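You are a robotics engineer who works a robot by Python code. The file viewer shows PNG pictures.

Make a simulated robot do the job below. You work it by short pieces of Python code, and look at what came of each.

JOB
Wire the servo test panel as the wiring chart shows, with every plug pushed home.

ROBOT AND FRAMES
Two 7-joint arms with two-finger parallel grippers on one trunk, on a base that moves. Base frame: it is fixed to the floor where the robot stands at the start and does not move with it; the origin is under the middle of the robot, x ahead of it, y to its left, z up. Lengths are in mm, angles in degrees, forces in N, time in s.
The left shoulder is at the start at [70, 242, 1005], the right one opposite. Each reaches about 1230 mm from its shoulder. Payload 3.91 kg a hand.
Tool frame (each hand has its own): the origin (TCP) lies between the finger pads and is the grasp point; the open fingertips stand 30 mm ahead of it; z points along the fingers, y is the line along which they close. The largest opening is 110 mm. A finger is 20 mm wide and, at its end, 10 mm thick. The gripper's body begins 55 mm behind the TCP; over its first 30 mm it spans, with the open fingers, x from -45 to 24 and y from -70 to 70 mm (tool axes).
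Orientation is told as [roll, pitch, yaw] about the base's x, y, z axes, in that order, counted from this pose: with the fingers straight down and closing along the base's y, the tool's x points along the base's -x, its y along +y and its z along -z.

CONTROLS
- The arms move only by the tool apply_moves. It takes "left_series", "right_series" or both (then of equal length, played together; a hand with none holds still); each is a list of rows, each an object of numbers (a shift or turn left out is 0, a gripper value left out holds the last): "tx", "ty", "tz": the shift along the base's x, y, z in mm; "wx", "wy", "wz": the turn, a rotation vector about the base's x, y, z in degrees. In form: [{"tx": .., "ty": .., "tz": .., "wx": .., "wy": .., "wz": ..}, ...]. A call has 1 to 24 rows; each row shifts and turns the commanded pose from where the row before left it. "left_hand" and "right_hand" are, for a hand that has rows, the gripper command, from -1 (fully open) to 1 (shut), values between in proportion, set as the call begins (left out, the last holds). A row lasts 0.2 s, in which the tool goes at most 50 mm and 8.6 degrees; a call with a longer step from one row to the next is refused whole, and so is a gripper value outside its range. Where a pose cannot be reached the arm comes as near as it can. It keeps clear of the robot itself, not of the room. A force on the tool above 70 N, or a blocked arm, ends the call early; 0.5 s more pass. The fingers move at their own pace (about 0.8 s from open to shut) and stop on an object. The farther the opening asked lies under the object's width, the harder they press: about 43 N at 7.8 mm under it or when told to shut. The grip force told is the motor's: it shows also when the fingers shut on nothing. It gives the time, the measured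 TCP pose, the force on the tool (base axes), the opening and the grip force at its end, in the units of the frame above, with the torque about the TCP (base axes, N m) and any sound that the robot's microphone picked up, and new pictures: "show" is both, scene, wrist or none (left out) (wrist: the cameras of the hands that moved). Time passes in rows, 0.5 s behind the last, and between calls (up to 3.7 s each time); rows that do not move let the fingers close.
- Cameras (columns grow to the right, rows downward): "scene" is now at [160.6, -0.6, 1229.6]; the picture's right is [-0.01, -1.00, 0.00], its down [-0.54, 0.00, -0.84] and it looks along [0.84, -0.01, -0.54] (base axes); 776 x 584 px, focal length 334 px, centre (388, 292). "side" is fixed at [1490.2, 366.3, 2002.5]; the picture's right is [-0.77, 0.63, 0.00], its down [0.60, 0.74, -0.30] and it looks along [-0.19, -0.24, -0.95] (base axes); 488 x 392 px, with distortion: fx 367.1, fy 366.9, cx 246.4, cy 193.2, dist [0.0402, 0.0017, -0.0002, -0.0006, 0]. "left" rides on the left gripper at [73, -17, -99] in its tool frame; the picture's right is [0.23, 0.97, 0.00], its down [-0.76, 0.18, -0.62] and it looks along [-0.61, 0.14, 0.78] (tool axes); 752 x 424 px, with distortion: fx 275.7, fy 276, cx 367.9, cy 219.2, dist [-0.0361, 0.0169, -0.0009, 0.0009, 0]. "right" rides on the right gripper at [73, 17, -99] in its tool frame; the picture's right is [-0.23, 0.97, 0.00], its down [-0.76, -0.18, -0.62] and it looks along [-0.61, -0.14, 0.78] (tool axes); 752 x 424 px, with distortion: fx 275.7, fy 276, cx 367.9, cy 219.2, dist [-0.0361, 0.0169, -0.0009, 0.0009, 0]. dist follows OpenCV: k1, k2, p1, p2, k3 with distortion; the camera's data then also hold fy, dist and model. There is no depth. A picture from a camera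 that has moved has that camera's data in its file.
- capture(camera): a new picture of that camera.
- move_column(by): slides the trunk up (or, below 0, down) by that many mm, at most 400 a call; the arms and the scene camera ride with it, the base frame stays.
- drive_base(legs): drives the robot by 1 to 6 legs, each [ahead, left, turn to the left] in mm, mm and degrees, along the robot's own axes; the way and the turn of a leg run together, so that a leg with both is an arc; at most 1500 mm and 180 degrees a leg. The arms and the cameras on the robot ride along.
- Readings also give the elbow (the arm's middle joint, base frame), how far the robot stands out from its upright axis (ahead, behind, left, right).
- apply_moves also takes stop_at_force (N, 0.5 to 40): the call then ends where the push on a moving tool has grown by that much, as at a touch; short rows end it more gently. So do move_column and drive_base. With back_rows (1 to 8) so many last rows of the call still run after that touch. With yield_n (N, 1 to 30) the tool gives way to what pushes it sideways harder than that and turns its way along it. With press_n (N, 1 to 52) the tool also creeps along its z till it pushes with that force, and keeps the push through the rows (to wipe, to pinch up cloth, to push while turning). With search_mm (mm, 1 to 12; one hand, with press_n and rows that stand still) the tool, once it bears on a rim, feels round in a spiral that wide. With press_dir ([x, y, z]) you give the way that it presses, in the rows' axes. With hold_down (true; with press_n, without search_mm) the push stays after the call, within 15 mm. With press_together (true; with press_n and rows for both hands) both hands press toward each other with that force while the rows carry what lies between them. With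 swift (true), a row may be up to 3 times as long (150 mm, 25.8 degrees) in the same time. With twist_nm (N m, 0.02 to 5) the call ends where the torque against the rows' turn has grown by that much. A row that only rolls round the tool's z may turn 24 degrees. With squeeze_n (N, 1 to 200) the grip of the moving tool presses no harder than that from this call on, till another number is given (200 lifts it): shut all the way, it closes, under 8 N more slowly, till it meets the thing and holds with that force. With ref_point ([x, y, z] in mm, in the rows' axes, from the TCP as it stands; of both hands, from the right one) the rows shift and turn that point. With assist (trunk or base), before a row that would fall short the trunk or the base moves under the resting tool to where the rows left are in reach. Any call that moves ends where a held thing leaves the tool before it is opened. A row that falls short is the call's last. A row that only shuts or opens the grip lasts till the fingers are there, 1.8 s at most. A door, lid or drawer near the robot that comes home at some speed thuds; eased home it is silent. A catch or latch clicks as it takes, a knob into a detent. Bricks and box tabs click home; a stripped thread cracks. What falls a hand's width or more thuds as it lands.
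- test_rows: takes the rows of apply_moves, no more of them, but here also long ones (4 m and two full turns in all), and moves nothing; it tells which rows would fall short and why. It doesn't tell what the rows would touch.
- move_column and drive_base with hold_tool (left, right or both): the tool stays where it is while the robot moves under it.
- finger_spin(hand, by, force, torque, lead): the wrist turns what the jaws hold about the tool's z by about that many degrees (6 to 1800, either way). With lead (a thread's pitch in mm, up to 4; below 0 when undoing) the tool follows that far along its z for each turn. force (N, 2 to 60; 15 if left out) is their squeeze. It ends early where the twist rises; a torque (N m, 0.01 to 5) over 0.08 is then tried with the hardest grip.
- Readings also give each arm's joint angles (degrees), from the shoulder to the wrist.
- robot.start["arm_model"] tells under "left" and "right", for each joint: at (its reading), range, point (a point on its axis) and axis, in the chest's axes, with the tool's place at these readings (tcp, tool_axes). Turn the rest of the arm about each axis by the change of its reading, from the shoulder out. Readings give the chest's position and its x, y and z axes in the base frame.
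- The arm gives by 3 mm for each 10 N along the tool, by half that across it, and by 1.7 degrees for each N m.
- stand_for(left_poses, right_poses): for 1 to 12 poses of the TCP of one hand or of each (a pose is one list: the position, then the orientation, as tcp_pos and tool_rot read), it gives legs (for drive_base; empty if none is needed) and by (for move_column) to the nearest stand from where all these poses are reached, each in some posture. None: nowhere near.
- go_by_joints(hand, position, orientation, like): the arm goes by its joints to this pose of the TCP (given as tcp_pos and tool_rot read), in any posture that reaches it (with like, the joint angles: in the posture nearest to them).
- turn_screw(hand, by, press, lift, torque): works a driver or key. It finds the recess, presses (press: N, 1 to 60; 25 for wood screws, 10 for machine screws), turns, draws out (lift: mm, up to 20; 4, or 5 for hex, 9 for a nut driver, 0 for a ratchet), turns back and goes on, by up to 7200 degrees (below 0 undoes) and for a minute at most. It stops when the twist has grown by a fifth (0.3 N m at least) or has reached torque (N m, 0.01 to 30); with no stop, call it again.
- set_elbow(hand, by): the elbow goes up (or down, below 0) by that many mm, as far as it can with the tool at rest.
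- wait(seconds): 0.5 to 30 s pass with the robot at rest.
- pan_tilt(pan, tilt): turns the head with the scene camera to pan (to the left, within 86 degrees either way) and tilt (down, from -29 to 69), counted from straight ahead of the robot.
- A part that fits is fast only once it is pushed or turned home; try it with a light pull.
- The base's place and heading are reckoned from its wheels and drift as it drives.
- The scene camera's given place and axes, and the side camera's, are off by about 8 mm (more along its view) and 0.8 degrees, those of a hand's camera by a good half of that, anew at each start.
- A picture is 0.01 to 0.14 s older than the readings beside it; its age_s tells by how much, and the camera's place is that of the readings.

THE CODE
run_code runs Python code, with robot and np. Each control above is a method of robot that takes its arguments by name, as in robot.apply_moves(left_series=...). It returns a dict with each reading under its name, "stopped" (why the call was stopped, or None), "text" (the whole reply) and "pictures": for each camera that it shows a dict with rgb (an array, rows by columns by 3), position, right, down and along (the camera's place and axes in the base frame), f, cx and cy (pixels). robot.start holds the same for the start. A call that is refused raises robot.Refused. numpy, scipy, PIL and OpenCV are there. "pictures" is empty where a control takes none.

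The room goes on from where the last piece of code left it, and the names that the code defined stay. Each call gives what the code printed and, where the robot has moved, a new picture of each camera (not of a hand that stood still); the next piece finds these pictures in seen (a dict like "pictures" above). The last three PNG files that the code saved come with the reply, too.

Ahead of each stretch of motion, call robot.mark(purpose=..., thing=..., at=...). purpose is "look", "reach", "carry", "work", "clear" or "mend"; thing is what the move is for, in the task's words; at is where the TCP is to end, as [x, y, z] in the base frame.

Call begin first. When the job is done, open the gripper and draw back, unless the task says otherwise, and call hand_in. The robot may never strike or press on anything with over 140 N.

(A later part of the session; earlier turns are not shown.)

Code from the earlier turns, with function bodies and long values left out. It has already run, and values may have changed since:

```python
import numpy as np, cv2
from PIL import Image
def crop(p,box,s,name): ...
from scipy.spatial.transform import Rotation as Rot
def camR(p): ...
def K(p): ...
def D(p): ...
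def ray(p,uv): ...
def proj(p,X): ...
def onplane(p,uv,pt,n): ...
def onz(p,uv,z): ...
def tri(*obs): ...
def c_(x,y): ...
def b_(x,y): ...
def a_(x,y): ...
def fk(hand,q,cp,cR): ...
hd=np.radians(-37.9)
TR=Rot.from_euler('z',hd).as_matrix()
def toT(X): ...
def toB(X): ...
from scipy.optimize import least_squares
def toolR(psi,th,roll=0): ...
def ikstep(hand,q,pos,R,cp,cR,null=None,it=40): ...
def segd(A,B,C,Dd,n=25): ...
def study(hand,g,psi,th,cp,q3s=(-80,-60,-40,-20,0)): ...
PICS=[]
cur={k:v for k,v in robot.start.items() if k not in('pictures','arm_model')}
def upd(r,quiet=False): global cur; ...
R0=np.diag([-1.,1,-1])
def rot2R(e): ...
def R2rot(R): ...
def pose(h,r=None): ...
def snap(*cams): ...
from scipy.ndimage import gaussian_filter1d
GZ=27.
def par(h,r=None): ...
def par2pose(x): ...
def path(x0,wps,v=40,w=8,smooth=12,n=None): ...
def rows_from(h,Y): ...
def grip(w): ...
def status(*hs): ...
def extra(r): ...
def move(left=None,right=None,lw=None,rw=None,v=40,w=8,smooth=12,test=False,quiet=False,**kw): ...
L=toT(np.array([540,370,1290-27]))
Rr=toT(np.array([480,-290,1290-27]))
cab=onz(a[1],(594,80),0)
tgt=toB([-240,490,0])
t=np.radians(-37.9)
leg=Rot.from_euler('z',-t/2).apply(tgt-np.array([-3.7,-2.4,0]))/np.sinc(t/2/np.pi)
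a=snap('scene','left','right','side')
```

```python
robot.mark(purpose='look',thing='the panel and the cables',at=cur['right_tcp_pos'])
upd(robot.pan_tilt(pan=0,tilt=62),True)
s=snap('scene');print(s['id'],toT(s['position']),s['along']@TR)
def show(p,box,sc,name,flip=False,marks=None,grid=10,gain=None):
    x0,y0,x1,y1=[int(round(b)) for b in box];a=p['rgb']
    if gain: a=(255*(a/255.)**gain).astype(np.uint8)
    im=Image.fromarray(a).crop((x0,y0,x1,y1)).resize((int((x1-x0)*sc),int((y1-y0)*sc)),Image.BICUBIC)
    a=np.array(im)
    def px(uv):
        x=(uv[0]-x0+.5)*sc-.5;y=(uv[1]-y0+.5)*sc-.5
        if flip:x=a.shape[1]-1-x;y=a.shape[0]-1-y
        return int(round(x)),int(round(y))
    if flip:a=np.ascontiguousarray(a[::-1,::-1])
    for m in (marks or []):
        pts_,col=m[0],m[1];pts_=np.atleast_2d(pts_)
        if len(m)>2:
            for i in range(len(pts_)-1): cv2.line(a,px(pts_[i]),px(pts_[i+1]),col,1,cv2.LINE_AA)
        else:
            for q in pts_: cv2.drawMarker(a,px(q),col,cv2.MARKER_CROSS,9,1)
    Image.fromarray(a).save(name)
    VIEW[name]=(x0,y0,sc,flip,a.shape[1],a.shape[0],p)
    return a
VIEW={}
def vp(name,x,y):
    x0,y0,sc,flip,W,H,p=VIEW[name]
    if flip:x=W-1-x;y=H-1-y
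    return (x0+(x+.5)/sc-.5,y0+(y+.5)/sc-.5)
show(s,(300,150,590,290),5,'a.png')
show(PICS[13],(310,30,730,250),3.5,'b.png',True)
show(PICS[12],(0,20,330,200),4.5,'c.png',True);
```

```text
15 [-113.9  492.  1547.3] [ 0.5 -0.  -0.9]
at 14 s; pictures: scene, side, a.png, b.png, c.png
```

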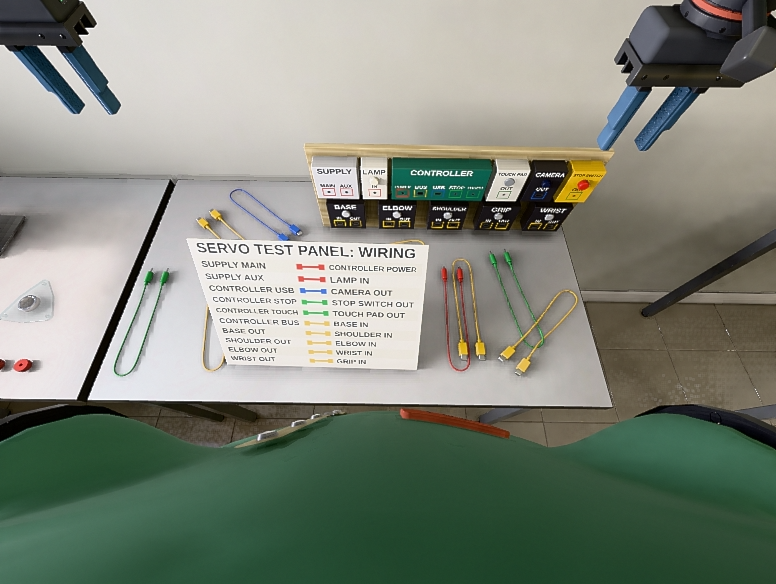

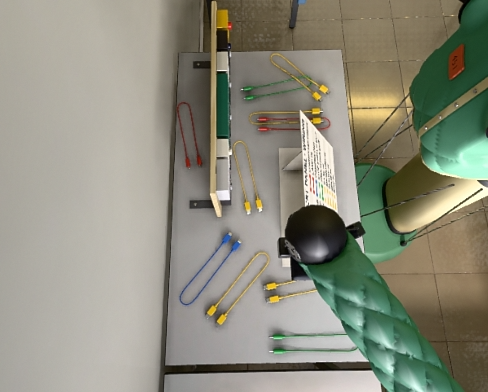

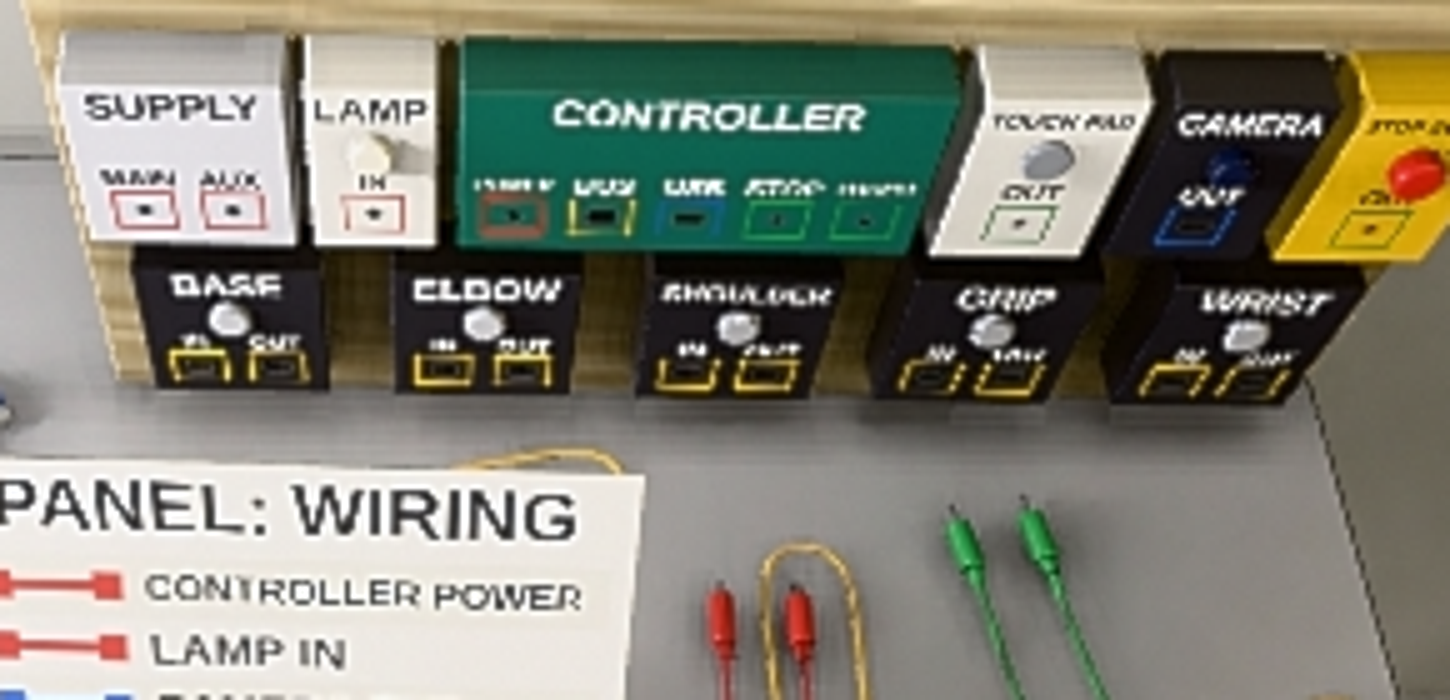

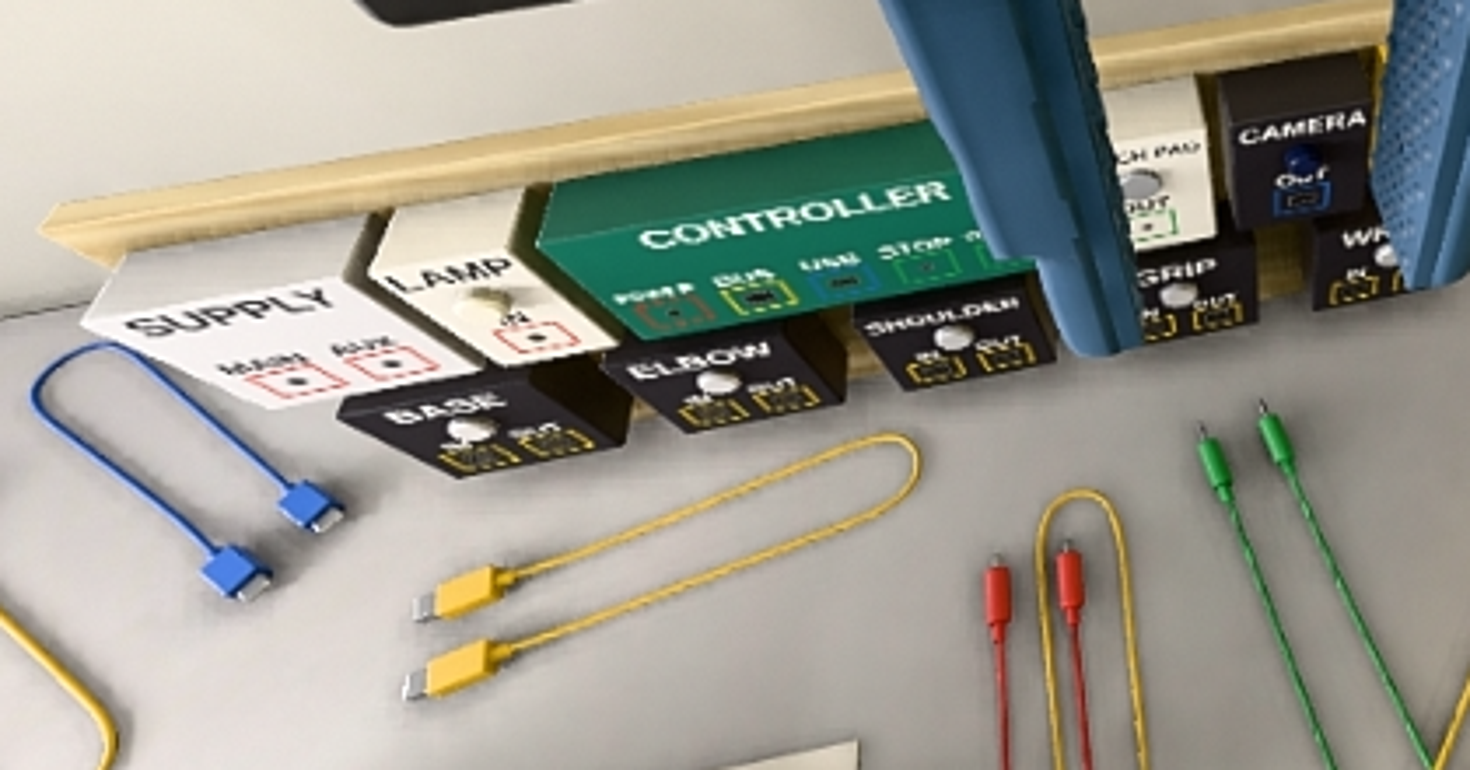

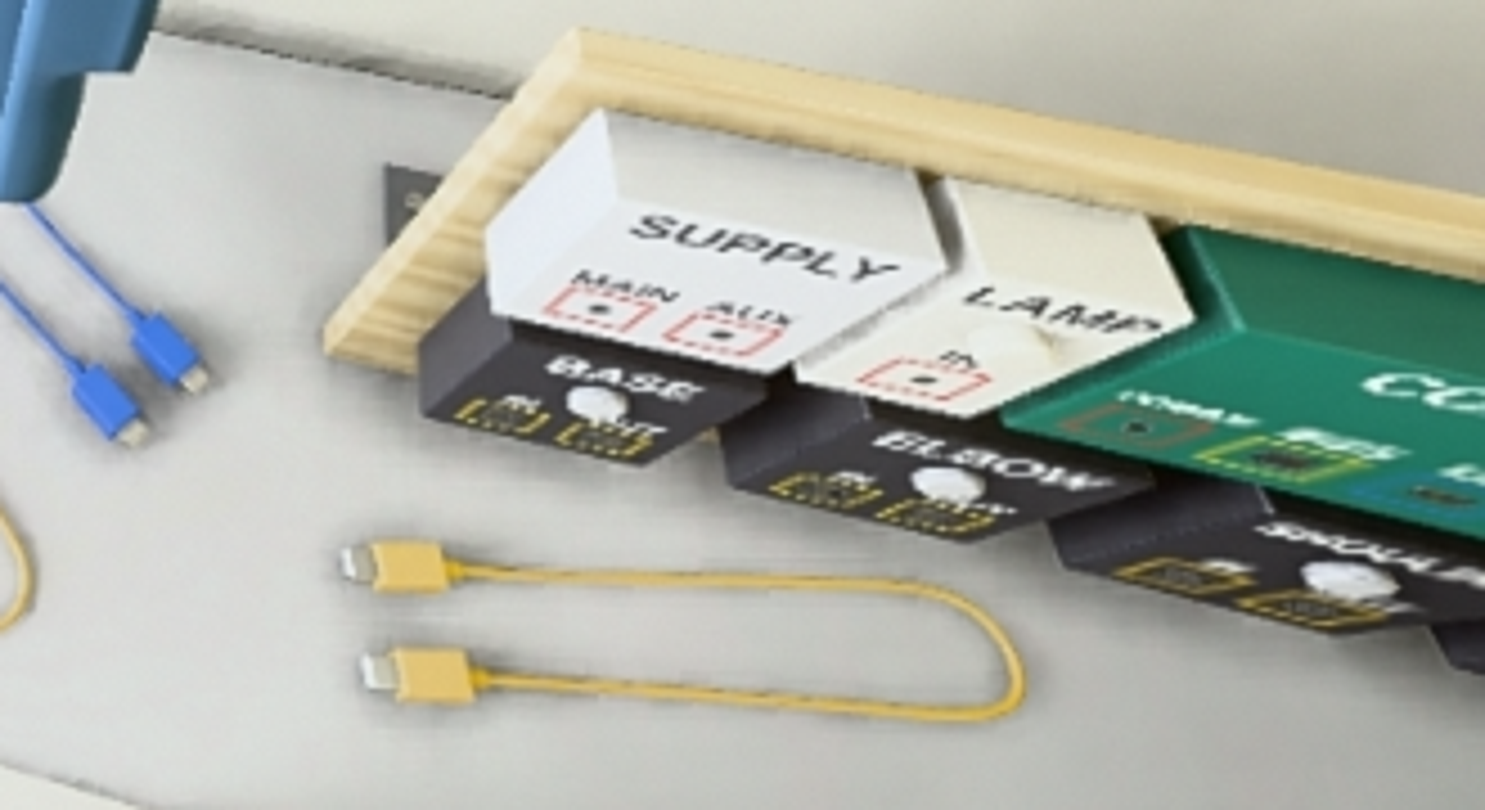

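```python
OBS={}  # (pic id,name)->(uv,sigma)
def add(name,d,sg=.6):
    for k,xy in d.items(): OBS[(VIEW[name][6]['id'],k)]=(np.array(vp(name,*xy)),sg)
add('a.png',dict(MAIN=(146,210),AUX=(233,211),LAMP=(374,214),POWER=(514,216),BUS=(601,217),USB=(689,218),STOP=(777,220),TOUCH=(865,221),PAD=(1018,223),CAM=(1192,227),SW=(1370,229),
  BI=(199,366),BO=(278,367),EI=(443,369),EO=(522,371),SI=(686,374),SO=(766,375),GI=(931,379),GO=(1010,379),WI=(1174,381),WO=(1254,383)))
add('b.png',dict(MAIN=(297,382),AUX=(390,363),LAMP=(538,338),POWER=(674,313),BUS=(759,297),USB=(843,282),STOP=(926,267),PAD=(1146,227),CAM=(1302,200),BI=(481,458),BO=(556,443),EI=(712,413),EO=(785,398),SI=(935,370),SO=(1006,356),GO=(1216,315),WI=(1353,291)))
add('c.png',dict(MAIN=(600,309),AUX=(722,335),LAMP=(925,380),POWER=(1137,427),BUS=(1284,459),USB=(1443,494),BI=(503,416),BO=(603,440),EI=(822,491),EO=(938,518),SI=(1180,577),SO=(1311,608)))
names=sorted({k[1] for k in OBS});LM={}
for n in names:
    ob=[(PICS[i],uv) for (i,m),(uv,_) in OBS.items() if m==n]
    if len(ob)>1:
        X,e=tri(*ob);LM[n]=toT(X);print(n,LM[n],e)
for n in('TOUCH','SW','GI','WO'):
    LM[n]=toT(onplane(s,OBS[(15,n)][0],toB([425,0,0]),TR[:,0]));print(n,LM[n])
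for p in PICS: print(p['id'],p['cam'],toT(p['position']))
```

```text
AUX [437.4 575.  974.6] [8.8, 6.6, 2.9]
BI [437.7 602.9 864.1] [10.7, 8.3, 3.2]
BO [436.5 563.  864.4] [10.2, 7.8, 3.1]
BUS [433.  407.9 974.1] [8.2, 6.7, 1.9]
CAM [429.5 136.4 968.7] [8.1, 8.1]
EI [434.3 478.8 864.2] [9.9, 7.7, 2.9]
EO [432.6 438.  865.5] [9.5, 7.4, 2.7]
GO [430.  187.1 860. ] [8.0, 8.0]
LAMP [435.7 510.7 973.6] [9.0, 7.1, 2.6]
MAIN [438.3 614.7 974.1] [9.1, 7.0, 2.8]
PAD [432.1 217.5 969.3] [7.4, 7.4]
POWER [434.  447.7 973.7] [8.3, 6.6, 2.2]
SI [430.7 354.  864.1] [9.4, 7.6, 2.3]
SO [429.8 312.9 864.4] [9.1, 7.6, 1.8]
STOP [436.5 328.2 967.7] [7.1, 7.1]
USB [432.  367.9 974.3] [8.1, 7.0, 1.5]
WI [422.6 104.8 866.5] [9.0, 9.0]
TOUCH [425.  296.5 987.8]
SW [425.   66.3 980.1]
GI [425.  238.1 876.8]
WO [425.   71.8 871.3]
0 scene [-431.7 -151.8 1229.6]
1 side [ 392.1  954.5 2002.5]
2 left [-163.8  405.4 1108.1]
3 right [  71.8  -37.7 1139.1]
4 scene [-428.4 -149.1 1601.9]
5 left [-163.9  407.3 1481.7]
6 right [  71.7  -37.3 1513.3]
7 side [ 392.1  954.5 2002.5]
8 scene [-433.4 -152.7 1592. ]
9 left [-408.5  312.2 1391.4]
10 right [ -72.4 -216.4 1389. ]
11 scene [ -85.2  490.8 1592.2]
12 left [ 223.8  839.3 1392.3]
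13 right [ 158.   215.  1390.6]
14 side [ 392.1  954.5 2002.5]
15 scene [-113.9  492.  1547.3]
at 14 s; pictures: none, as the robot has not moved
```

```python
CAL={c:np.zeros(6) for c in('left','right','scene','side')};ODO=np.zeros(3);PD={}
def fix(p,cal=None,odo=None,pd=None):
    """calibrated camera, in the TABLE frame"""
    c=(cal or CAL)[p['cam']];odo=ODO if odo is None else odo
    R=camR(p);pos=np.array(p['position'])+R@c[:3];R=R@Rot.from_rotvec(c[3:],degrees=True).as_matrix()
    pos=toT(pos);R=TR.T@R
    if p['id']<=10 and p['cam']!='side':
        Rz=Rot.from_euler('z',odo[2],degrees=True).as_matrix();c0=np.array([-240,490,0.])
        pos=Rz@(pos-c0)+c0+np.r_[odo[:2],0];R=Rz@R
    q={k:v for k,v in p.items()};q.update(position=pos,right=R[:,0],down=R[:,1],along=R[:,2]);return q
def cmask(rgb,col):
    a=rgb.astype(float);r,g,b=a[...,0],a[...,1],a[...,2]
    if col=='Y':m=np.minimum(r,g*1.25)-b
    if col=='R':m=r-np.maximum(g*1.25,b)
    if col=='G':m=g-np.maximum(r,b)
    if col=='B':m=b-np.maximum(r,g)
    return m/(a.max(-1)+30)
def blob(p,X,col,rad=22,up=6):
    q=fix(p);Y=(X-q['position'])@camR(q)
    if Y[2]<30:return None
    uv=proj(q,X)[0];s=q['f']/Y[2];H,W=p['rgb'].shape[:2];h=int((rad+25)*s)+2
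    if not(12*s<uv[0]<W-12*s and 12*s<uv[1]<H-12*s):return None
    x0,y0=max(0,int(uv[0])-h),max(0,int(uv[1])-h)
    a=cv2.resize(p['rgb'][y0:int(uv[1])+h,x0:int(uv[0])+h],None,fx=up,fy=up,interpolation=cv2.INTER_CUBIC)
    m=cmask(a,col);th=max(.12,.5*np.percentile(m,99));mm=(m>th).astype(np.uint8)
    k=int((12 if col=='Y' else 9)*s*up)|1
    mm=cv2.morphologyEx(mm,cv2.MORPH_OPEN,cv2.getStructuringElement(cv2.MORPH_ELLIPSE,(k,k)))
    n,lab,stt,cen=cv2.connectedComponentsWithStats(mm)
    if n<2:return None
    c=(cen[1:]+.5)/up-.5+[x0,y0];d=np.linalg.norm(c-uv,axis=1);i=d.argmin()
    if d[i]>rad*s:return None
    return c[i],stt[1+i,4]/(up*s)**2
def ba(fixed=(),verbose=True):
    global ODO
    ids=sorted({k[0] for k in OBS});cnt={}
    for (i,n) in OBS:cnt[n]=cnt.get(n,0)+1
    nm=[n for n in LM if cnt.get(n,0)>=1];ix={n:i for i,n in enumerate(nm)};cams=list(CAL)
    by={i:[(n,OBS[(i,n)]) for (j,n) in OBS if j==i] for i in ids}
    L0=np.array([LM[n] for n in nm])
    def res(x,det=False):
        cal={c:x[6*i:6*i+6] for i,c in enumerate(cams)};odo=x[24:27];L=x[27:].reshape(-1,3);out=[];dd={}
        for i in ids:
            q=fix(PICS[i],cal,odo);e=(proj(q,L[[ix[n] for n,_ in by[i]]])-np.array([o[0] for _,o in by[i]]))
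            dd[i]=e;out.append((e/np.array([o[1] for _,o in by[i]])[:,None]).ravel())
        if det:return dd
        for c in cams: out.append(cal[c]/(np.array([3,3,4,.4,.4,.4]) if c in('left','right') else np.array([8,8,12,.8,.8,.8])))
        out.append(odo/[15,15,1]);out.append((L-L0).ravel()/200)
        out.append(CONS(dict(zip(nm,L)),cal))
        return np.concatenate(out)
    x0=np.r_[np.concatenate([CAL[c] for c in cams]),ODO,L0.ravel()]
    r=least_squares(res,x0,loss='soft_l1',f_scale=1.5,max_nfev=40,x_scale='jac');x=r.x
    for i,c in enumerate(cams):CAL[c]=x[6*i:6*i+6]
    ODO=x[24:27]
    for n in nm:LM[n]=x[27:].reshape(-1,3)[ix[n]]
    if verbose:
        print({c:np.round(v,2).tolist() for c,v in CAL.items()},ODO)
        for i,e in res(x,True).items():
            d=np.linalg.norm(e,axis=1);print(i,PICS[i]['cam'],len(d),'rms %.2f'%np.sqrt((d**2).mean()),[(n,round(float(v),1)) for (n,_),v in zip(by[i],d) if v>1.5])
UP=['MAIN','AUX','LAMP','POWER','BUS','USB','STOP','TOUCH','PAD','CAM','SW'];LO=['BI','BO','EI','EO','SI','SO','GI','GO','WI','WO']
def CONS(L,cal):
    A=np.array([L[n] for n in UP+LO]);o=[]
    M=np.c_[np.ones(len(A)),A[:,1]];o+=list((A[:,0]-M@np.linalg.lstsq(M,A[:,0],rcond=None)[0])/.3)
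    for G in(UP,LO):
        z=np.array([L[n][2] for n in G]);o+=list((z-z.mean())/.3)
    return np.array(o)
ba()
for n in UP+LO:print(n,LM[n])
```

```text
{'left': [0.15, -0.72, -0.29, -0.29, -0.05, 0.25], 'right': [0.16, 0.99, 0.18, -0.13, 0.19, -0.04], 'scene': [-0.44, 1.58, 1.53, -0.58, 0.64, 0.01], 'side': [-0.0, -0.0, 0.0, -0.0, 0.0, 0.0]} [-0. -0. -0.]
12 left 12 rms 0.27 []
13 right 17 rms 0.26 []
15 scene 21 rms 0.19 []
MAIN [437.5 612.2 970.7]
AUX [436.4 572.4 970.8]
LAMP [434.5 507.8 970.7]
POWER [432.8 445.1 970.7]
BUS [431.7 405.1 970.7]
USB [430.6 365.  970.8]
STOP [429.3 324.8 970.7]
TOUCH [428.2 284.5 970.7]
PAD [426.2 214.9 970.7]
CAM [423.9 134.2 970.7]
SW [421.6  53.8 970.7]
BI [437.2 600.1 859.4]
BO [436.  560.3 859.5]
EI [433.6 476.  859.4]
EO [432.4 434.5 859.5]
SI [430.1 350.6 859.4]
SO [428.9 309.4 859.5]
GI [426.5 224.2 859.4]
GO [425.3 183.7 859.5]
WI [422.9  98.8 859.4]
WO [421.7  57.4 859.5]
at 14 s; pictures: none, as the robot has not moved
```

```python
PL={'R2a':(586,452),'R2b':(546,448),'Y3a':(381,616),'Y3b':(343,609),'Ba':(452,726),'Bb':(423,751),'Y5a':(501,948),'Y5b':(469,975),'Y4a':(313,881),'Y4b':(307,920),'G2a':(297,1029),'G2b':(299,1068),
'G1a':(370,165),'G1b':(368,203),'R1a':(320,294),'R1b':(319,335),'Y1a':(88,174),'Y1b':(117,203),'Y2a':(122,262),'Y2b':(122,302)}
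for k,v in PL.items():LM[k]=np.array([*v,812.])
def collect(ids,names,rad):
    for i in ids:
        for n in names:
            b=blob(PICS[i],LM[n],n[0],rad)
            OBS.pop((i,n),None)
            if b is None:continue
            OBS[(i,n)]=(b[0],.8);AREA[(i,n)]=b[1]
AREA={}
collect([1,11,12,13,15],PL,19)
def overlay(i,box=None,sc=2,name='a.png',flip=False):
    p=PICS[i];H,W=p['rgb'].shape[:2];q=fix(p)
    X=np.array([x for x in LM.values() if (x-q['position'])@q['along']>30])
    ob=[uv for (j,n),(uv,_) in OBS.items() if j==i]
    show(p,box or(0,0,W,H),sc,name,flip,marks=[(proj(q,X),(255,0,255))]+([(np.array(ob),(0,255,255))] if ob else []))
overlay(15,(100,130,620,400),3,'a.png');overlay(1,(150,30,400,380),3.5,'b.png');overlay(12,(0,0,520,220),3,'c.png')
```

```text
at 14 s; pictures: a.png, b.png, c.png
```

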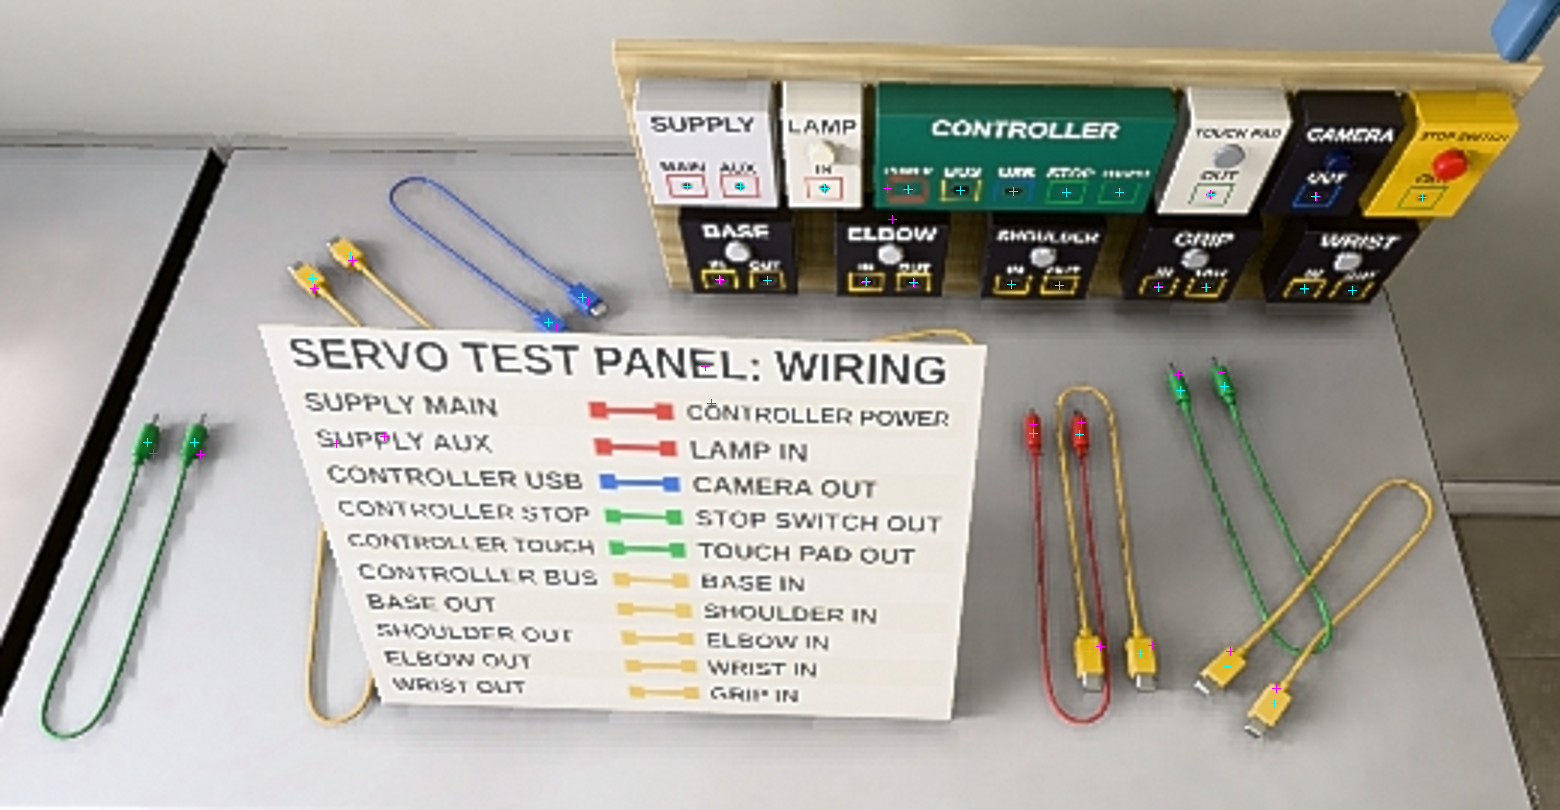

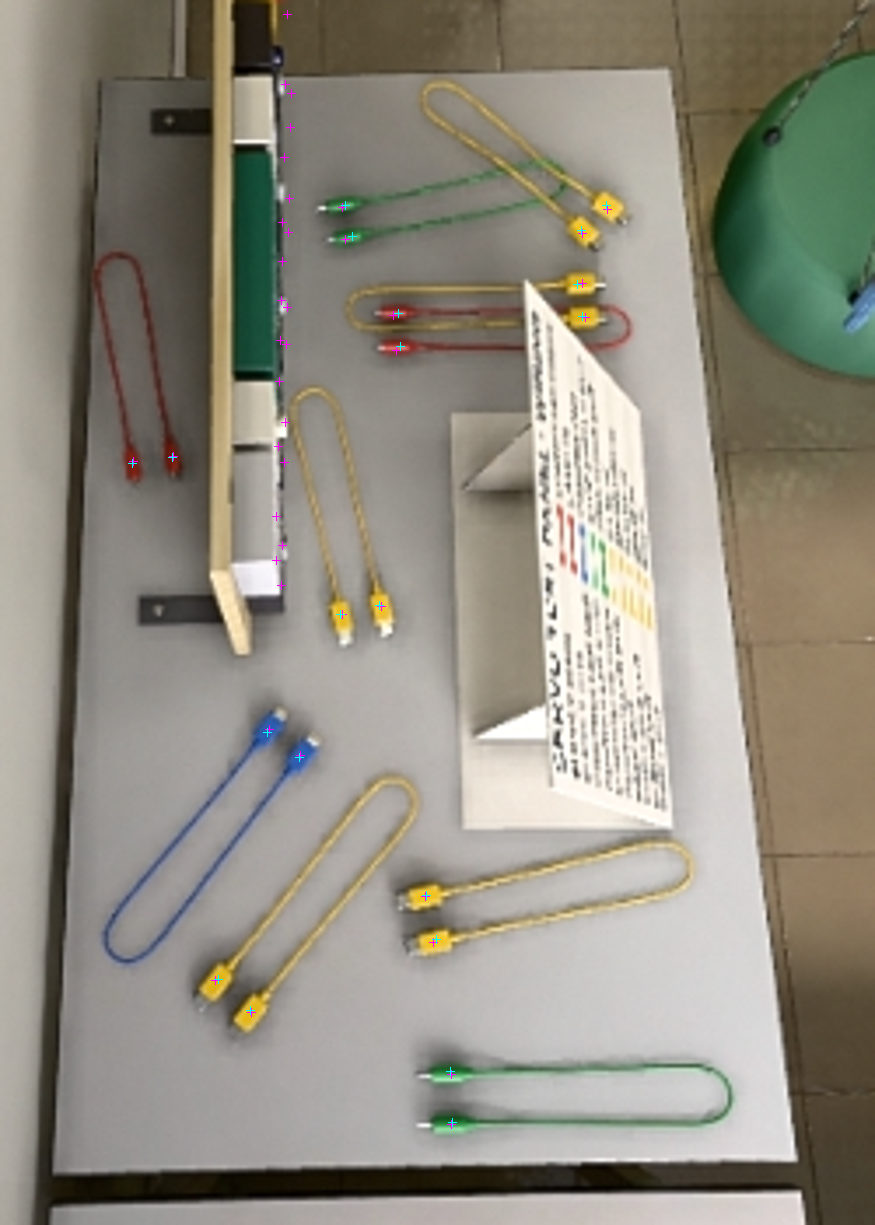

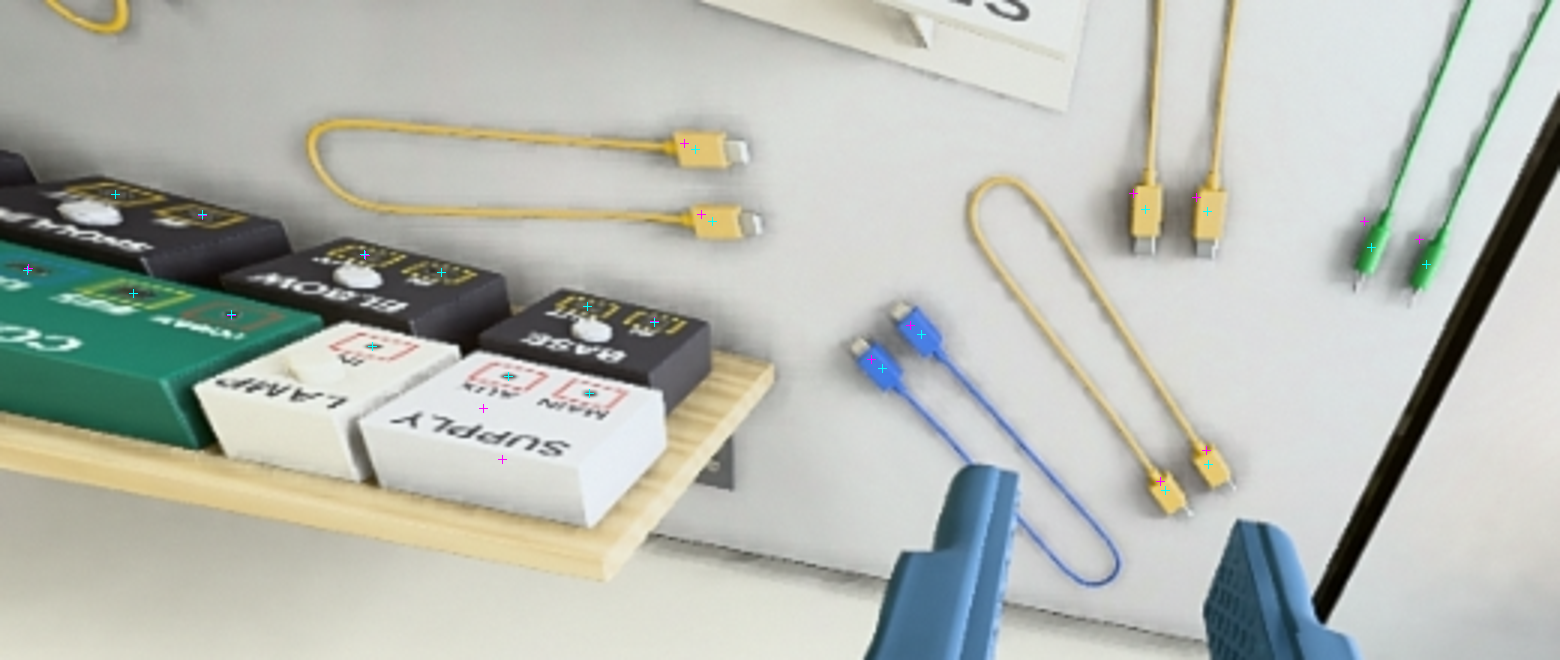

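```python
BAD={(15,'Bb'),(15,'R2a'),(15,'R2b'),(11,'R2a'),(11,'R2b'),(11,'Y3a'),(11,'Y3b'),(15,'Y3a'),(15,'Y3b'),(13,'R2a'),(13,'R2b'),(12,'R2a'),(12,'R2b'),(11,'Y4a'),(11,'Y4b'),(15,'Y4a'),(15,'Y4b'),(13,'Y5a'),(13,'Y5b'),(1,'Y2b')}
for k in BAD:OBS.pop(k,None)
_C0=CONS
def CONS(L,cal):
    o=list(_C0(L,cal))
    z=np.array([L[n][2]-{'Y':8,'B':5,'R':6.5,'G':6}[n[0]] for n in PL]);o+=list((z-z.mean())/1.)
    return np.array(o)
ba()
vis={0:['G1a','G1b','R1a','R1b','Y1a','Y1b','Y2a','Y2b'],2:['R1a','R1b','Y2a','Y2b'],3:['G1a','G1b','Y1a','Y1b'],4:['G1a','G1b','R1a','R1b','Y1a','Y1b','Y2a','Y2b'],5:['G1a','G1b','R1a','R1b','Y1b','Y2a','Y2b','G2a','G2b'],
6:['G1a','G1b','R1a','R1b','Y1a','Y1b','Y2a','Y2b'],9:['G1a','G1b','R1a','R1b','Y1a','Y1b','Y2a','Y2b'],10:['Y1a','Y1b','Y2a','Y2b']}
for i,n in vis.items():collect([i],n,19)
ba()
for n in LM:print(n,LM[n])
overlay(5,(0,0,450,300),3,'a.png');overlay(3,(380,60,640,290),4,'b.png');overlay(0,(330,130,560,330),5,'c.png')
```

```text
{'left': [-1.91, -2.56, 0.29, -0.32, -0.04, 0.1], 'right': [2.55, 0.89, 2.52, -0.13, 0.32, -0.11], 'scene': [1.07, 1.38, 6.64, -0.44, 0.55, -0.16], 'side': [-2.99, 2.24, -6.47, -0.09, 0.1, 1.18]} [-0. -0. -0.]
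1 side 19 rms 0.33 []
11 scene 9 rms 0.25 []
12 left 22 rms 0.32 []
13 right 25 rms 0.31 []
15 scene 34 rms 0.24 []
{'left': [-0.59, -2.12, 1.31, -0.65, -0.08, -0.06], 'right': [1.03, 1.64, 4.53, -0.39, 0.41, -0.0], 'scene': [2.13, 1.41, 7.01, -0.23, 0.51, -0.17], 'side': [-4.92, 2.66, -10.41, -0.1, -0.03, 1.21]} [ 5.5  8.8 -1.1]
0 scene 7 rms 1.61 [('Y1a', 4.1)]
1 side 19 rms 0.35 []
2 left 4 rms 0.48 []
3 right 4 rms 0.79 []
4 scene 8 rms 0.27 []
5 left 9 rms 0.61 []
6 right 8 rms 0.59 []
9 left 8 rms 0.55 []
10 right 4 rms 0.85 []
11 scene 9 rms 0.25 []
12 left 22 rms 0.35 []
13 right 25 rms 0.36 []
15 scene 34 rms 0.28 []
AUX [440.  572.2 972. ]
BI [440.8 599.8 861.9]
BO [439.7 560.1 861.9]
BUS [435.6 405.4 972. ]
CAM [428.4 136.1 971.9]
EI [437.5 476.3 861.9]
EO [436.4 435.  862. ]
GO [429.8 185.6 861.9]
LAMP [438.3 507.8 971.9]
MAIN [441.  611.8 971.9]
PAD [430.6 216.3 971.9]
POWER [436.6 445.3 971.9]
SI [434.2 351.6 861.9]
SO [433.2 310.6 861.9]
STOP [433.5 325.7 971.9]
USB [434.6 365.4 972. ]
WI [427.5 101.3 861.9]
TOUCH [432.4 285.4 971.9]
SW [426.3  56.  971.9]
GI [430.8 225.7 861.9]
WO [426.4  60.1 861.9]
R2a [592.  453.1 809.9]
R2b [552.  447.4 809.9]
Y3a [388.5 620.5 811.2]
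Y3b [349.4 613.5 811.3]
Ba [463.9 732.  808.5]
Bb [433.8 757.9 808.6]
Y5a [512.1 952.  811.3]
Y5b [483.9 979.  811.4]
Y4a [323.7 888.6 811.4]
Y4b [316.6 926.9 811.3]
G2a [ 313.3 1037.   809.4]
G2b [ 314.4 1076.8  809.3]
G1a [365.2 163.9 809.3]
G1b [359.9 202.9 809.5]
R1a [315.5 295.3 809.4]
R1b [317.  334.6 809.4]
Y1a [ 84.4 178.4 811.8]
Y1b [112.  207.5 811.7]
Y2a [123.2 270.3 811.5]
Y2b [124.5 310.7 811.2]
at 14 s; pictures: a.png, b.png, c.png
```

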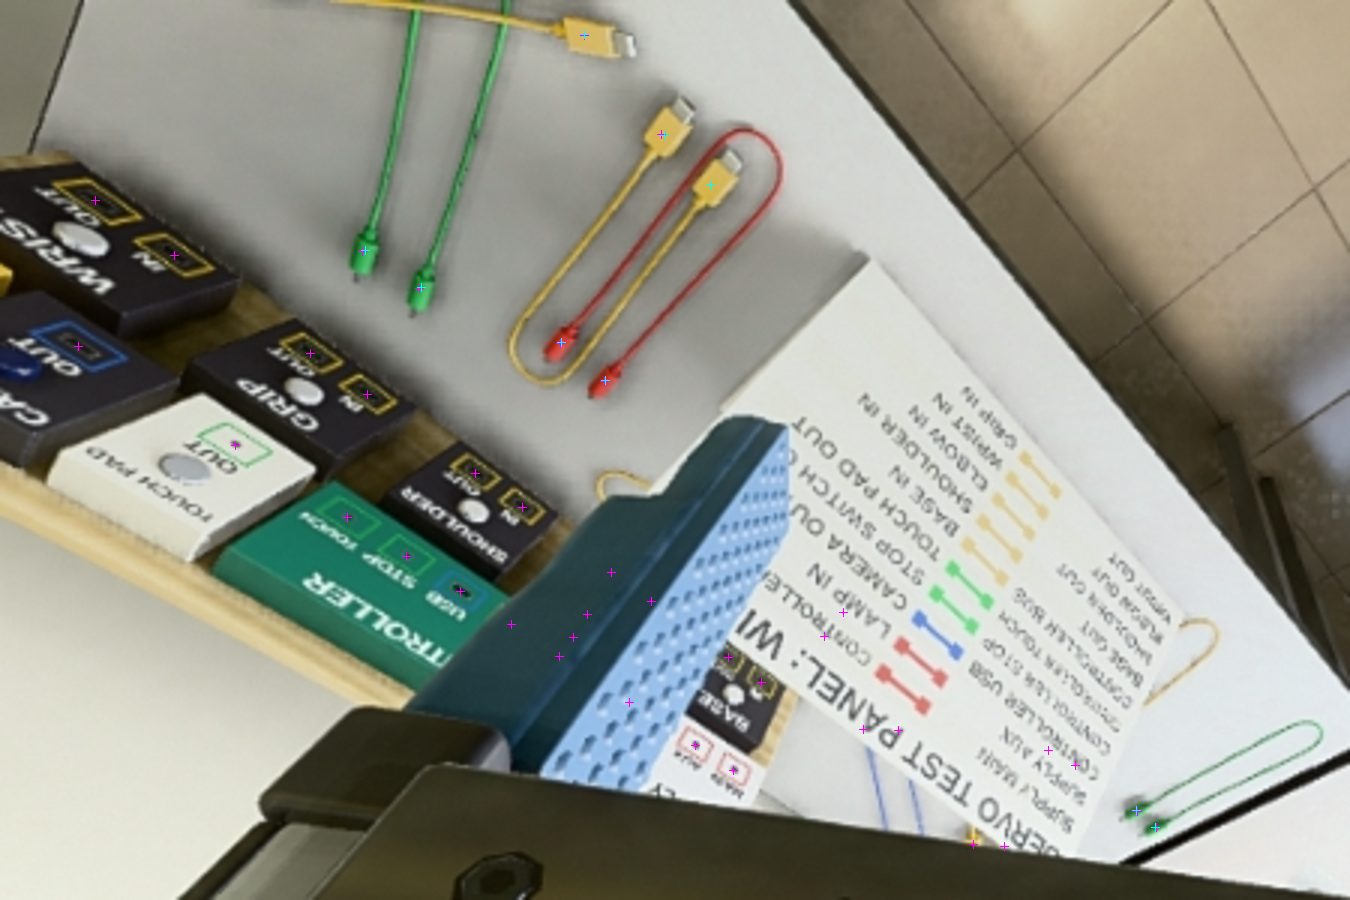

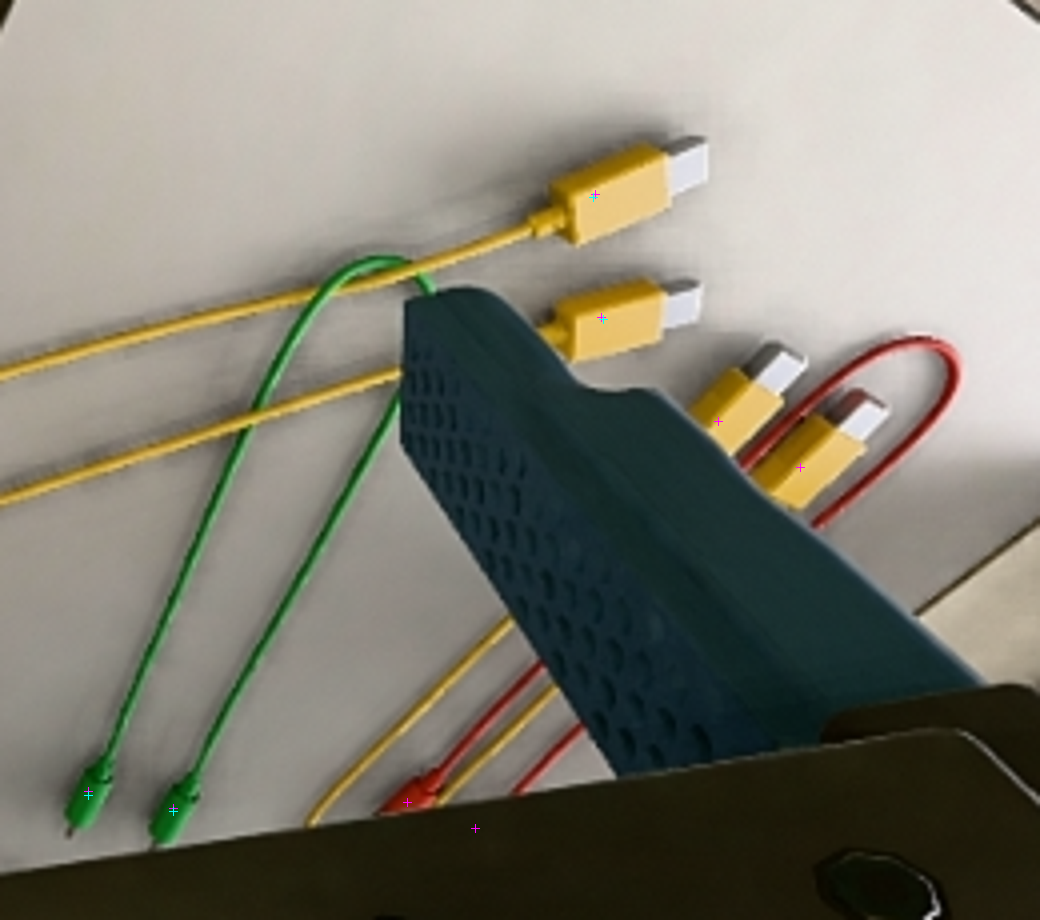

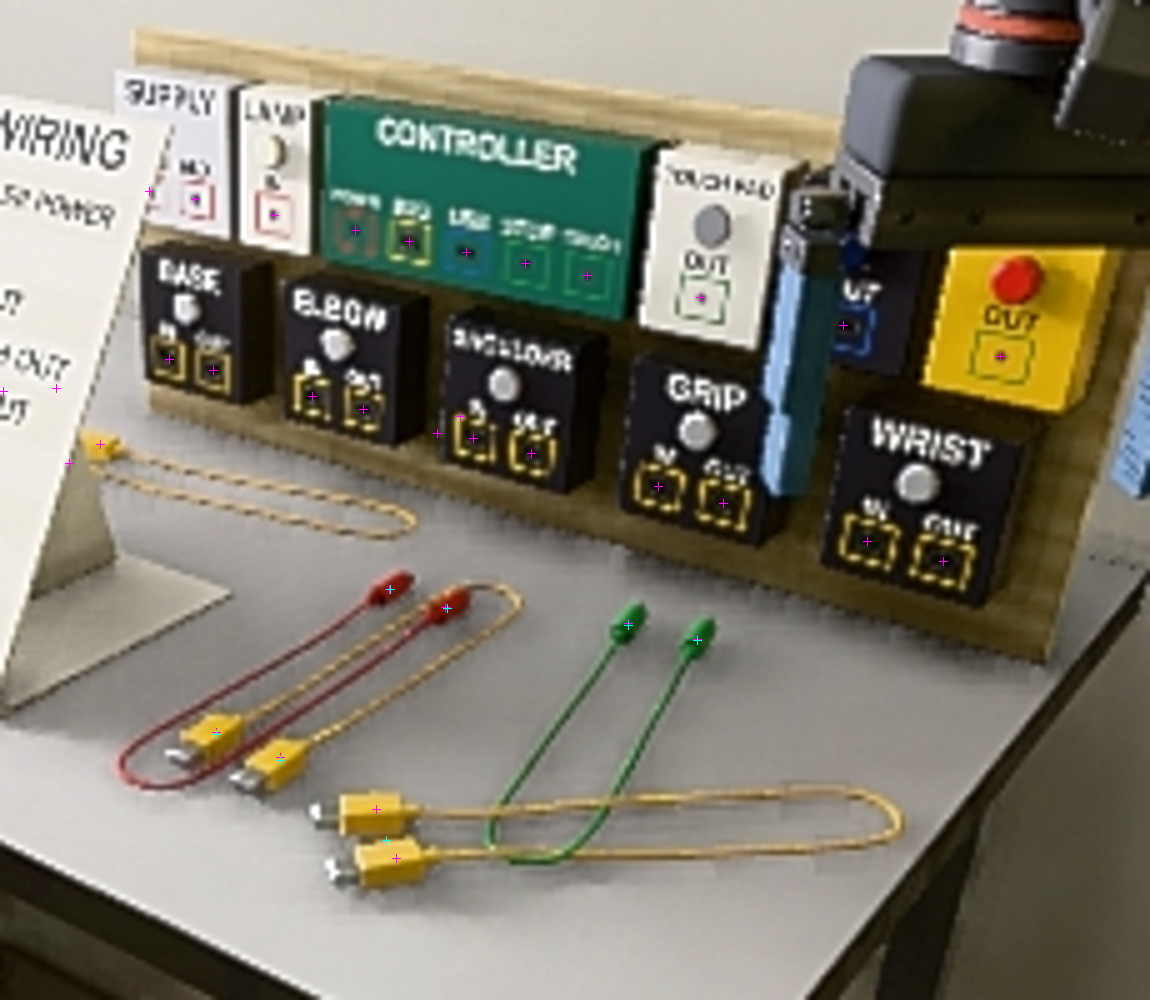

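```python
OBS.pop((0,'Y1a'),None)
def rerot(d):
    global hd,TR
    hd+=np.radians(d);TR=Rot.from_euler('z',hd).as_matrix();Rz=Rot.from_euler('z',-d,degrees=True).as_matrix()
    for n in LM:LM[n]=Rz@LM[n]
rerot(-1.53)
def poseT(h,r=None):
    p,R=pose(h,r);return toT(p),TR.T@R
def toolcam(p,cal=None):
    """calibrated camera in its tool frame"""
    q=fix(p,cal,np.zeros(3));t,R=poseT(p['cam'],p['st']);Rc=R.T@camR(q)
    q.update(position=R.T@(q['position']-t),right=Rc[:,0],down=Rc[:,1],along=Rc[:,2]);return q
for i in(2,3,5,6,9,10,12,13):
    q=toolcam(PICS[i],{c:np.zeros(6) for c in CAL});print(i,q['position'],np.round(Rot.from_matrix(camR(q)).as_euler('xyz',degrees=True),2).tolist())
def fingers(p):
    q=toolcam(p);w=p['st'][p['cam']+'_width']/2;m=[]
    for sgn in(1,-1):
        m.append((proj(q,[[10,sgn*w,-30],[10,sgn*w,0],[10,sgn*w,30],[-10,sgn*w,30],[-10,sgn*w,0],[-10,sgn*w,-20]]),(255,0,0),1))
        m.append((proj(q,[[10,sgn*w,30],[10,sgn*(w+10),30],[10,sgn*(w+10),10]]),(255,255,0),1))
    return m
show(PICS[13],(240,120,520,320),5,'a.png',marks=fingers(PICS[13]),gain=.6);show(PICS[12],(240,120,520,320),5,'b.png',marks=fingers(PICS[12]),gain=.6);show(PICS[6],(150,110,640,330),3,'c.png',marks=fingers(PICS[6]),gain=.6);
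```

```text
2 [ 73.5 -17.7 -98.9] [-38.55, 0.11, 76.82]
3 [ 74.2  18.6 -99.1] [-38.78, -0.14, 103.09]
5 [ 73.9 -16.3 -98.3] [-38.45, 0.15, 76.84]
6 [ 73.   17.9 -98.4] [-38.72, -0.02, 103.14]
9 [ 73.7 -19.1 -99.4] [-38.59, 0.11, 76.94]
10 [ 74.6  18.4 -98.7] [-38.6, 0.01, 103.1]
12 [ 75.  -17.5 -98.3] [-38.79, 0.07, 76.88]
13 [ 74.7  17.8 -99.5] [-38.4, 0.02, 103.05]
at 14 s; pictures: a.png, b.png, c.png
```

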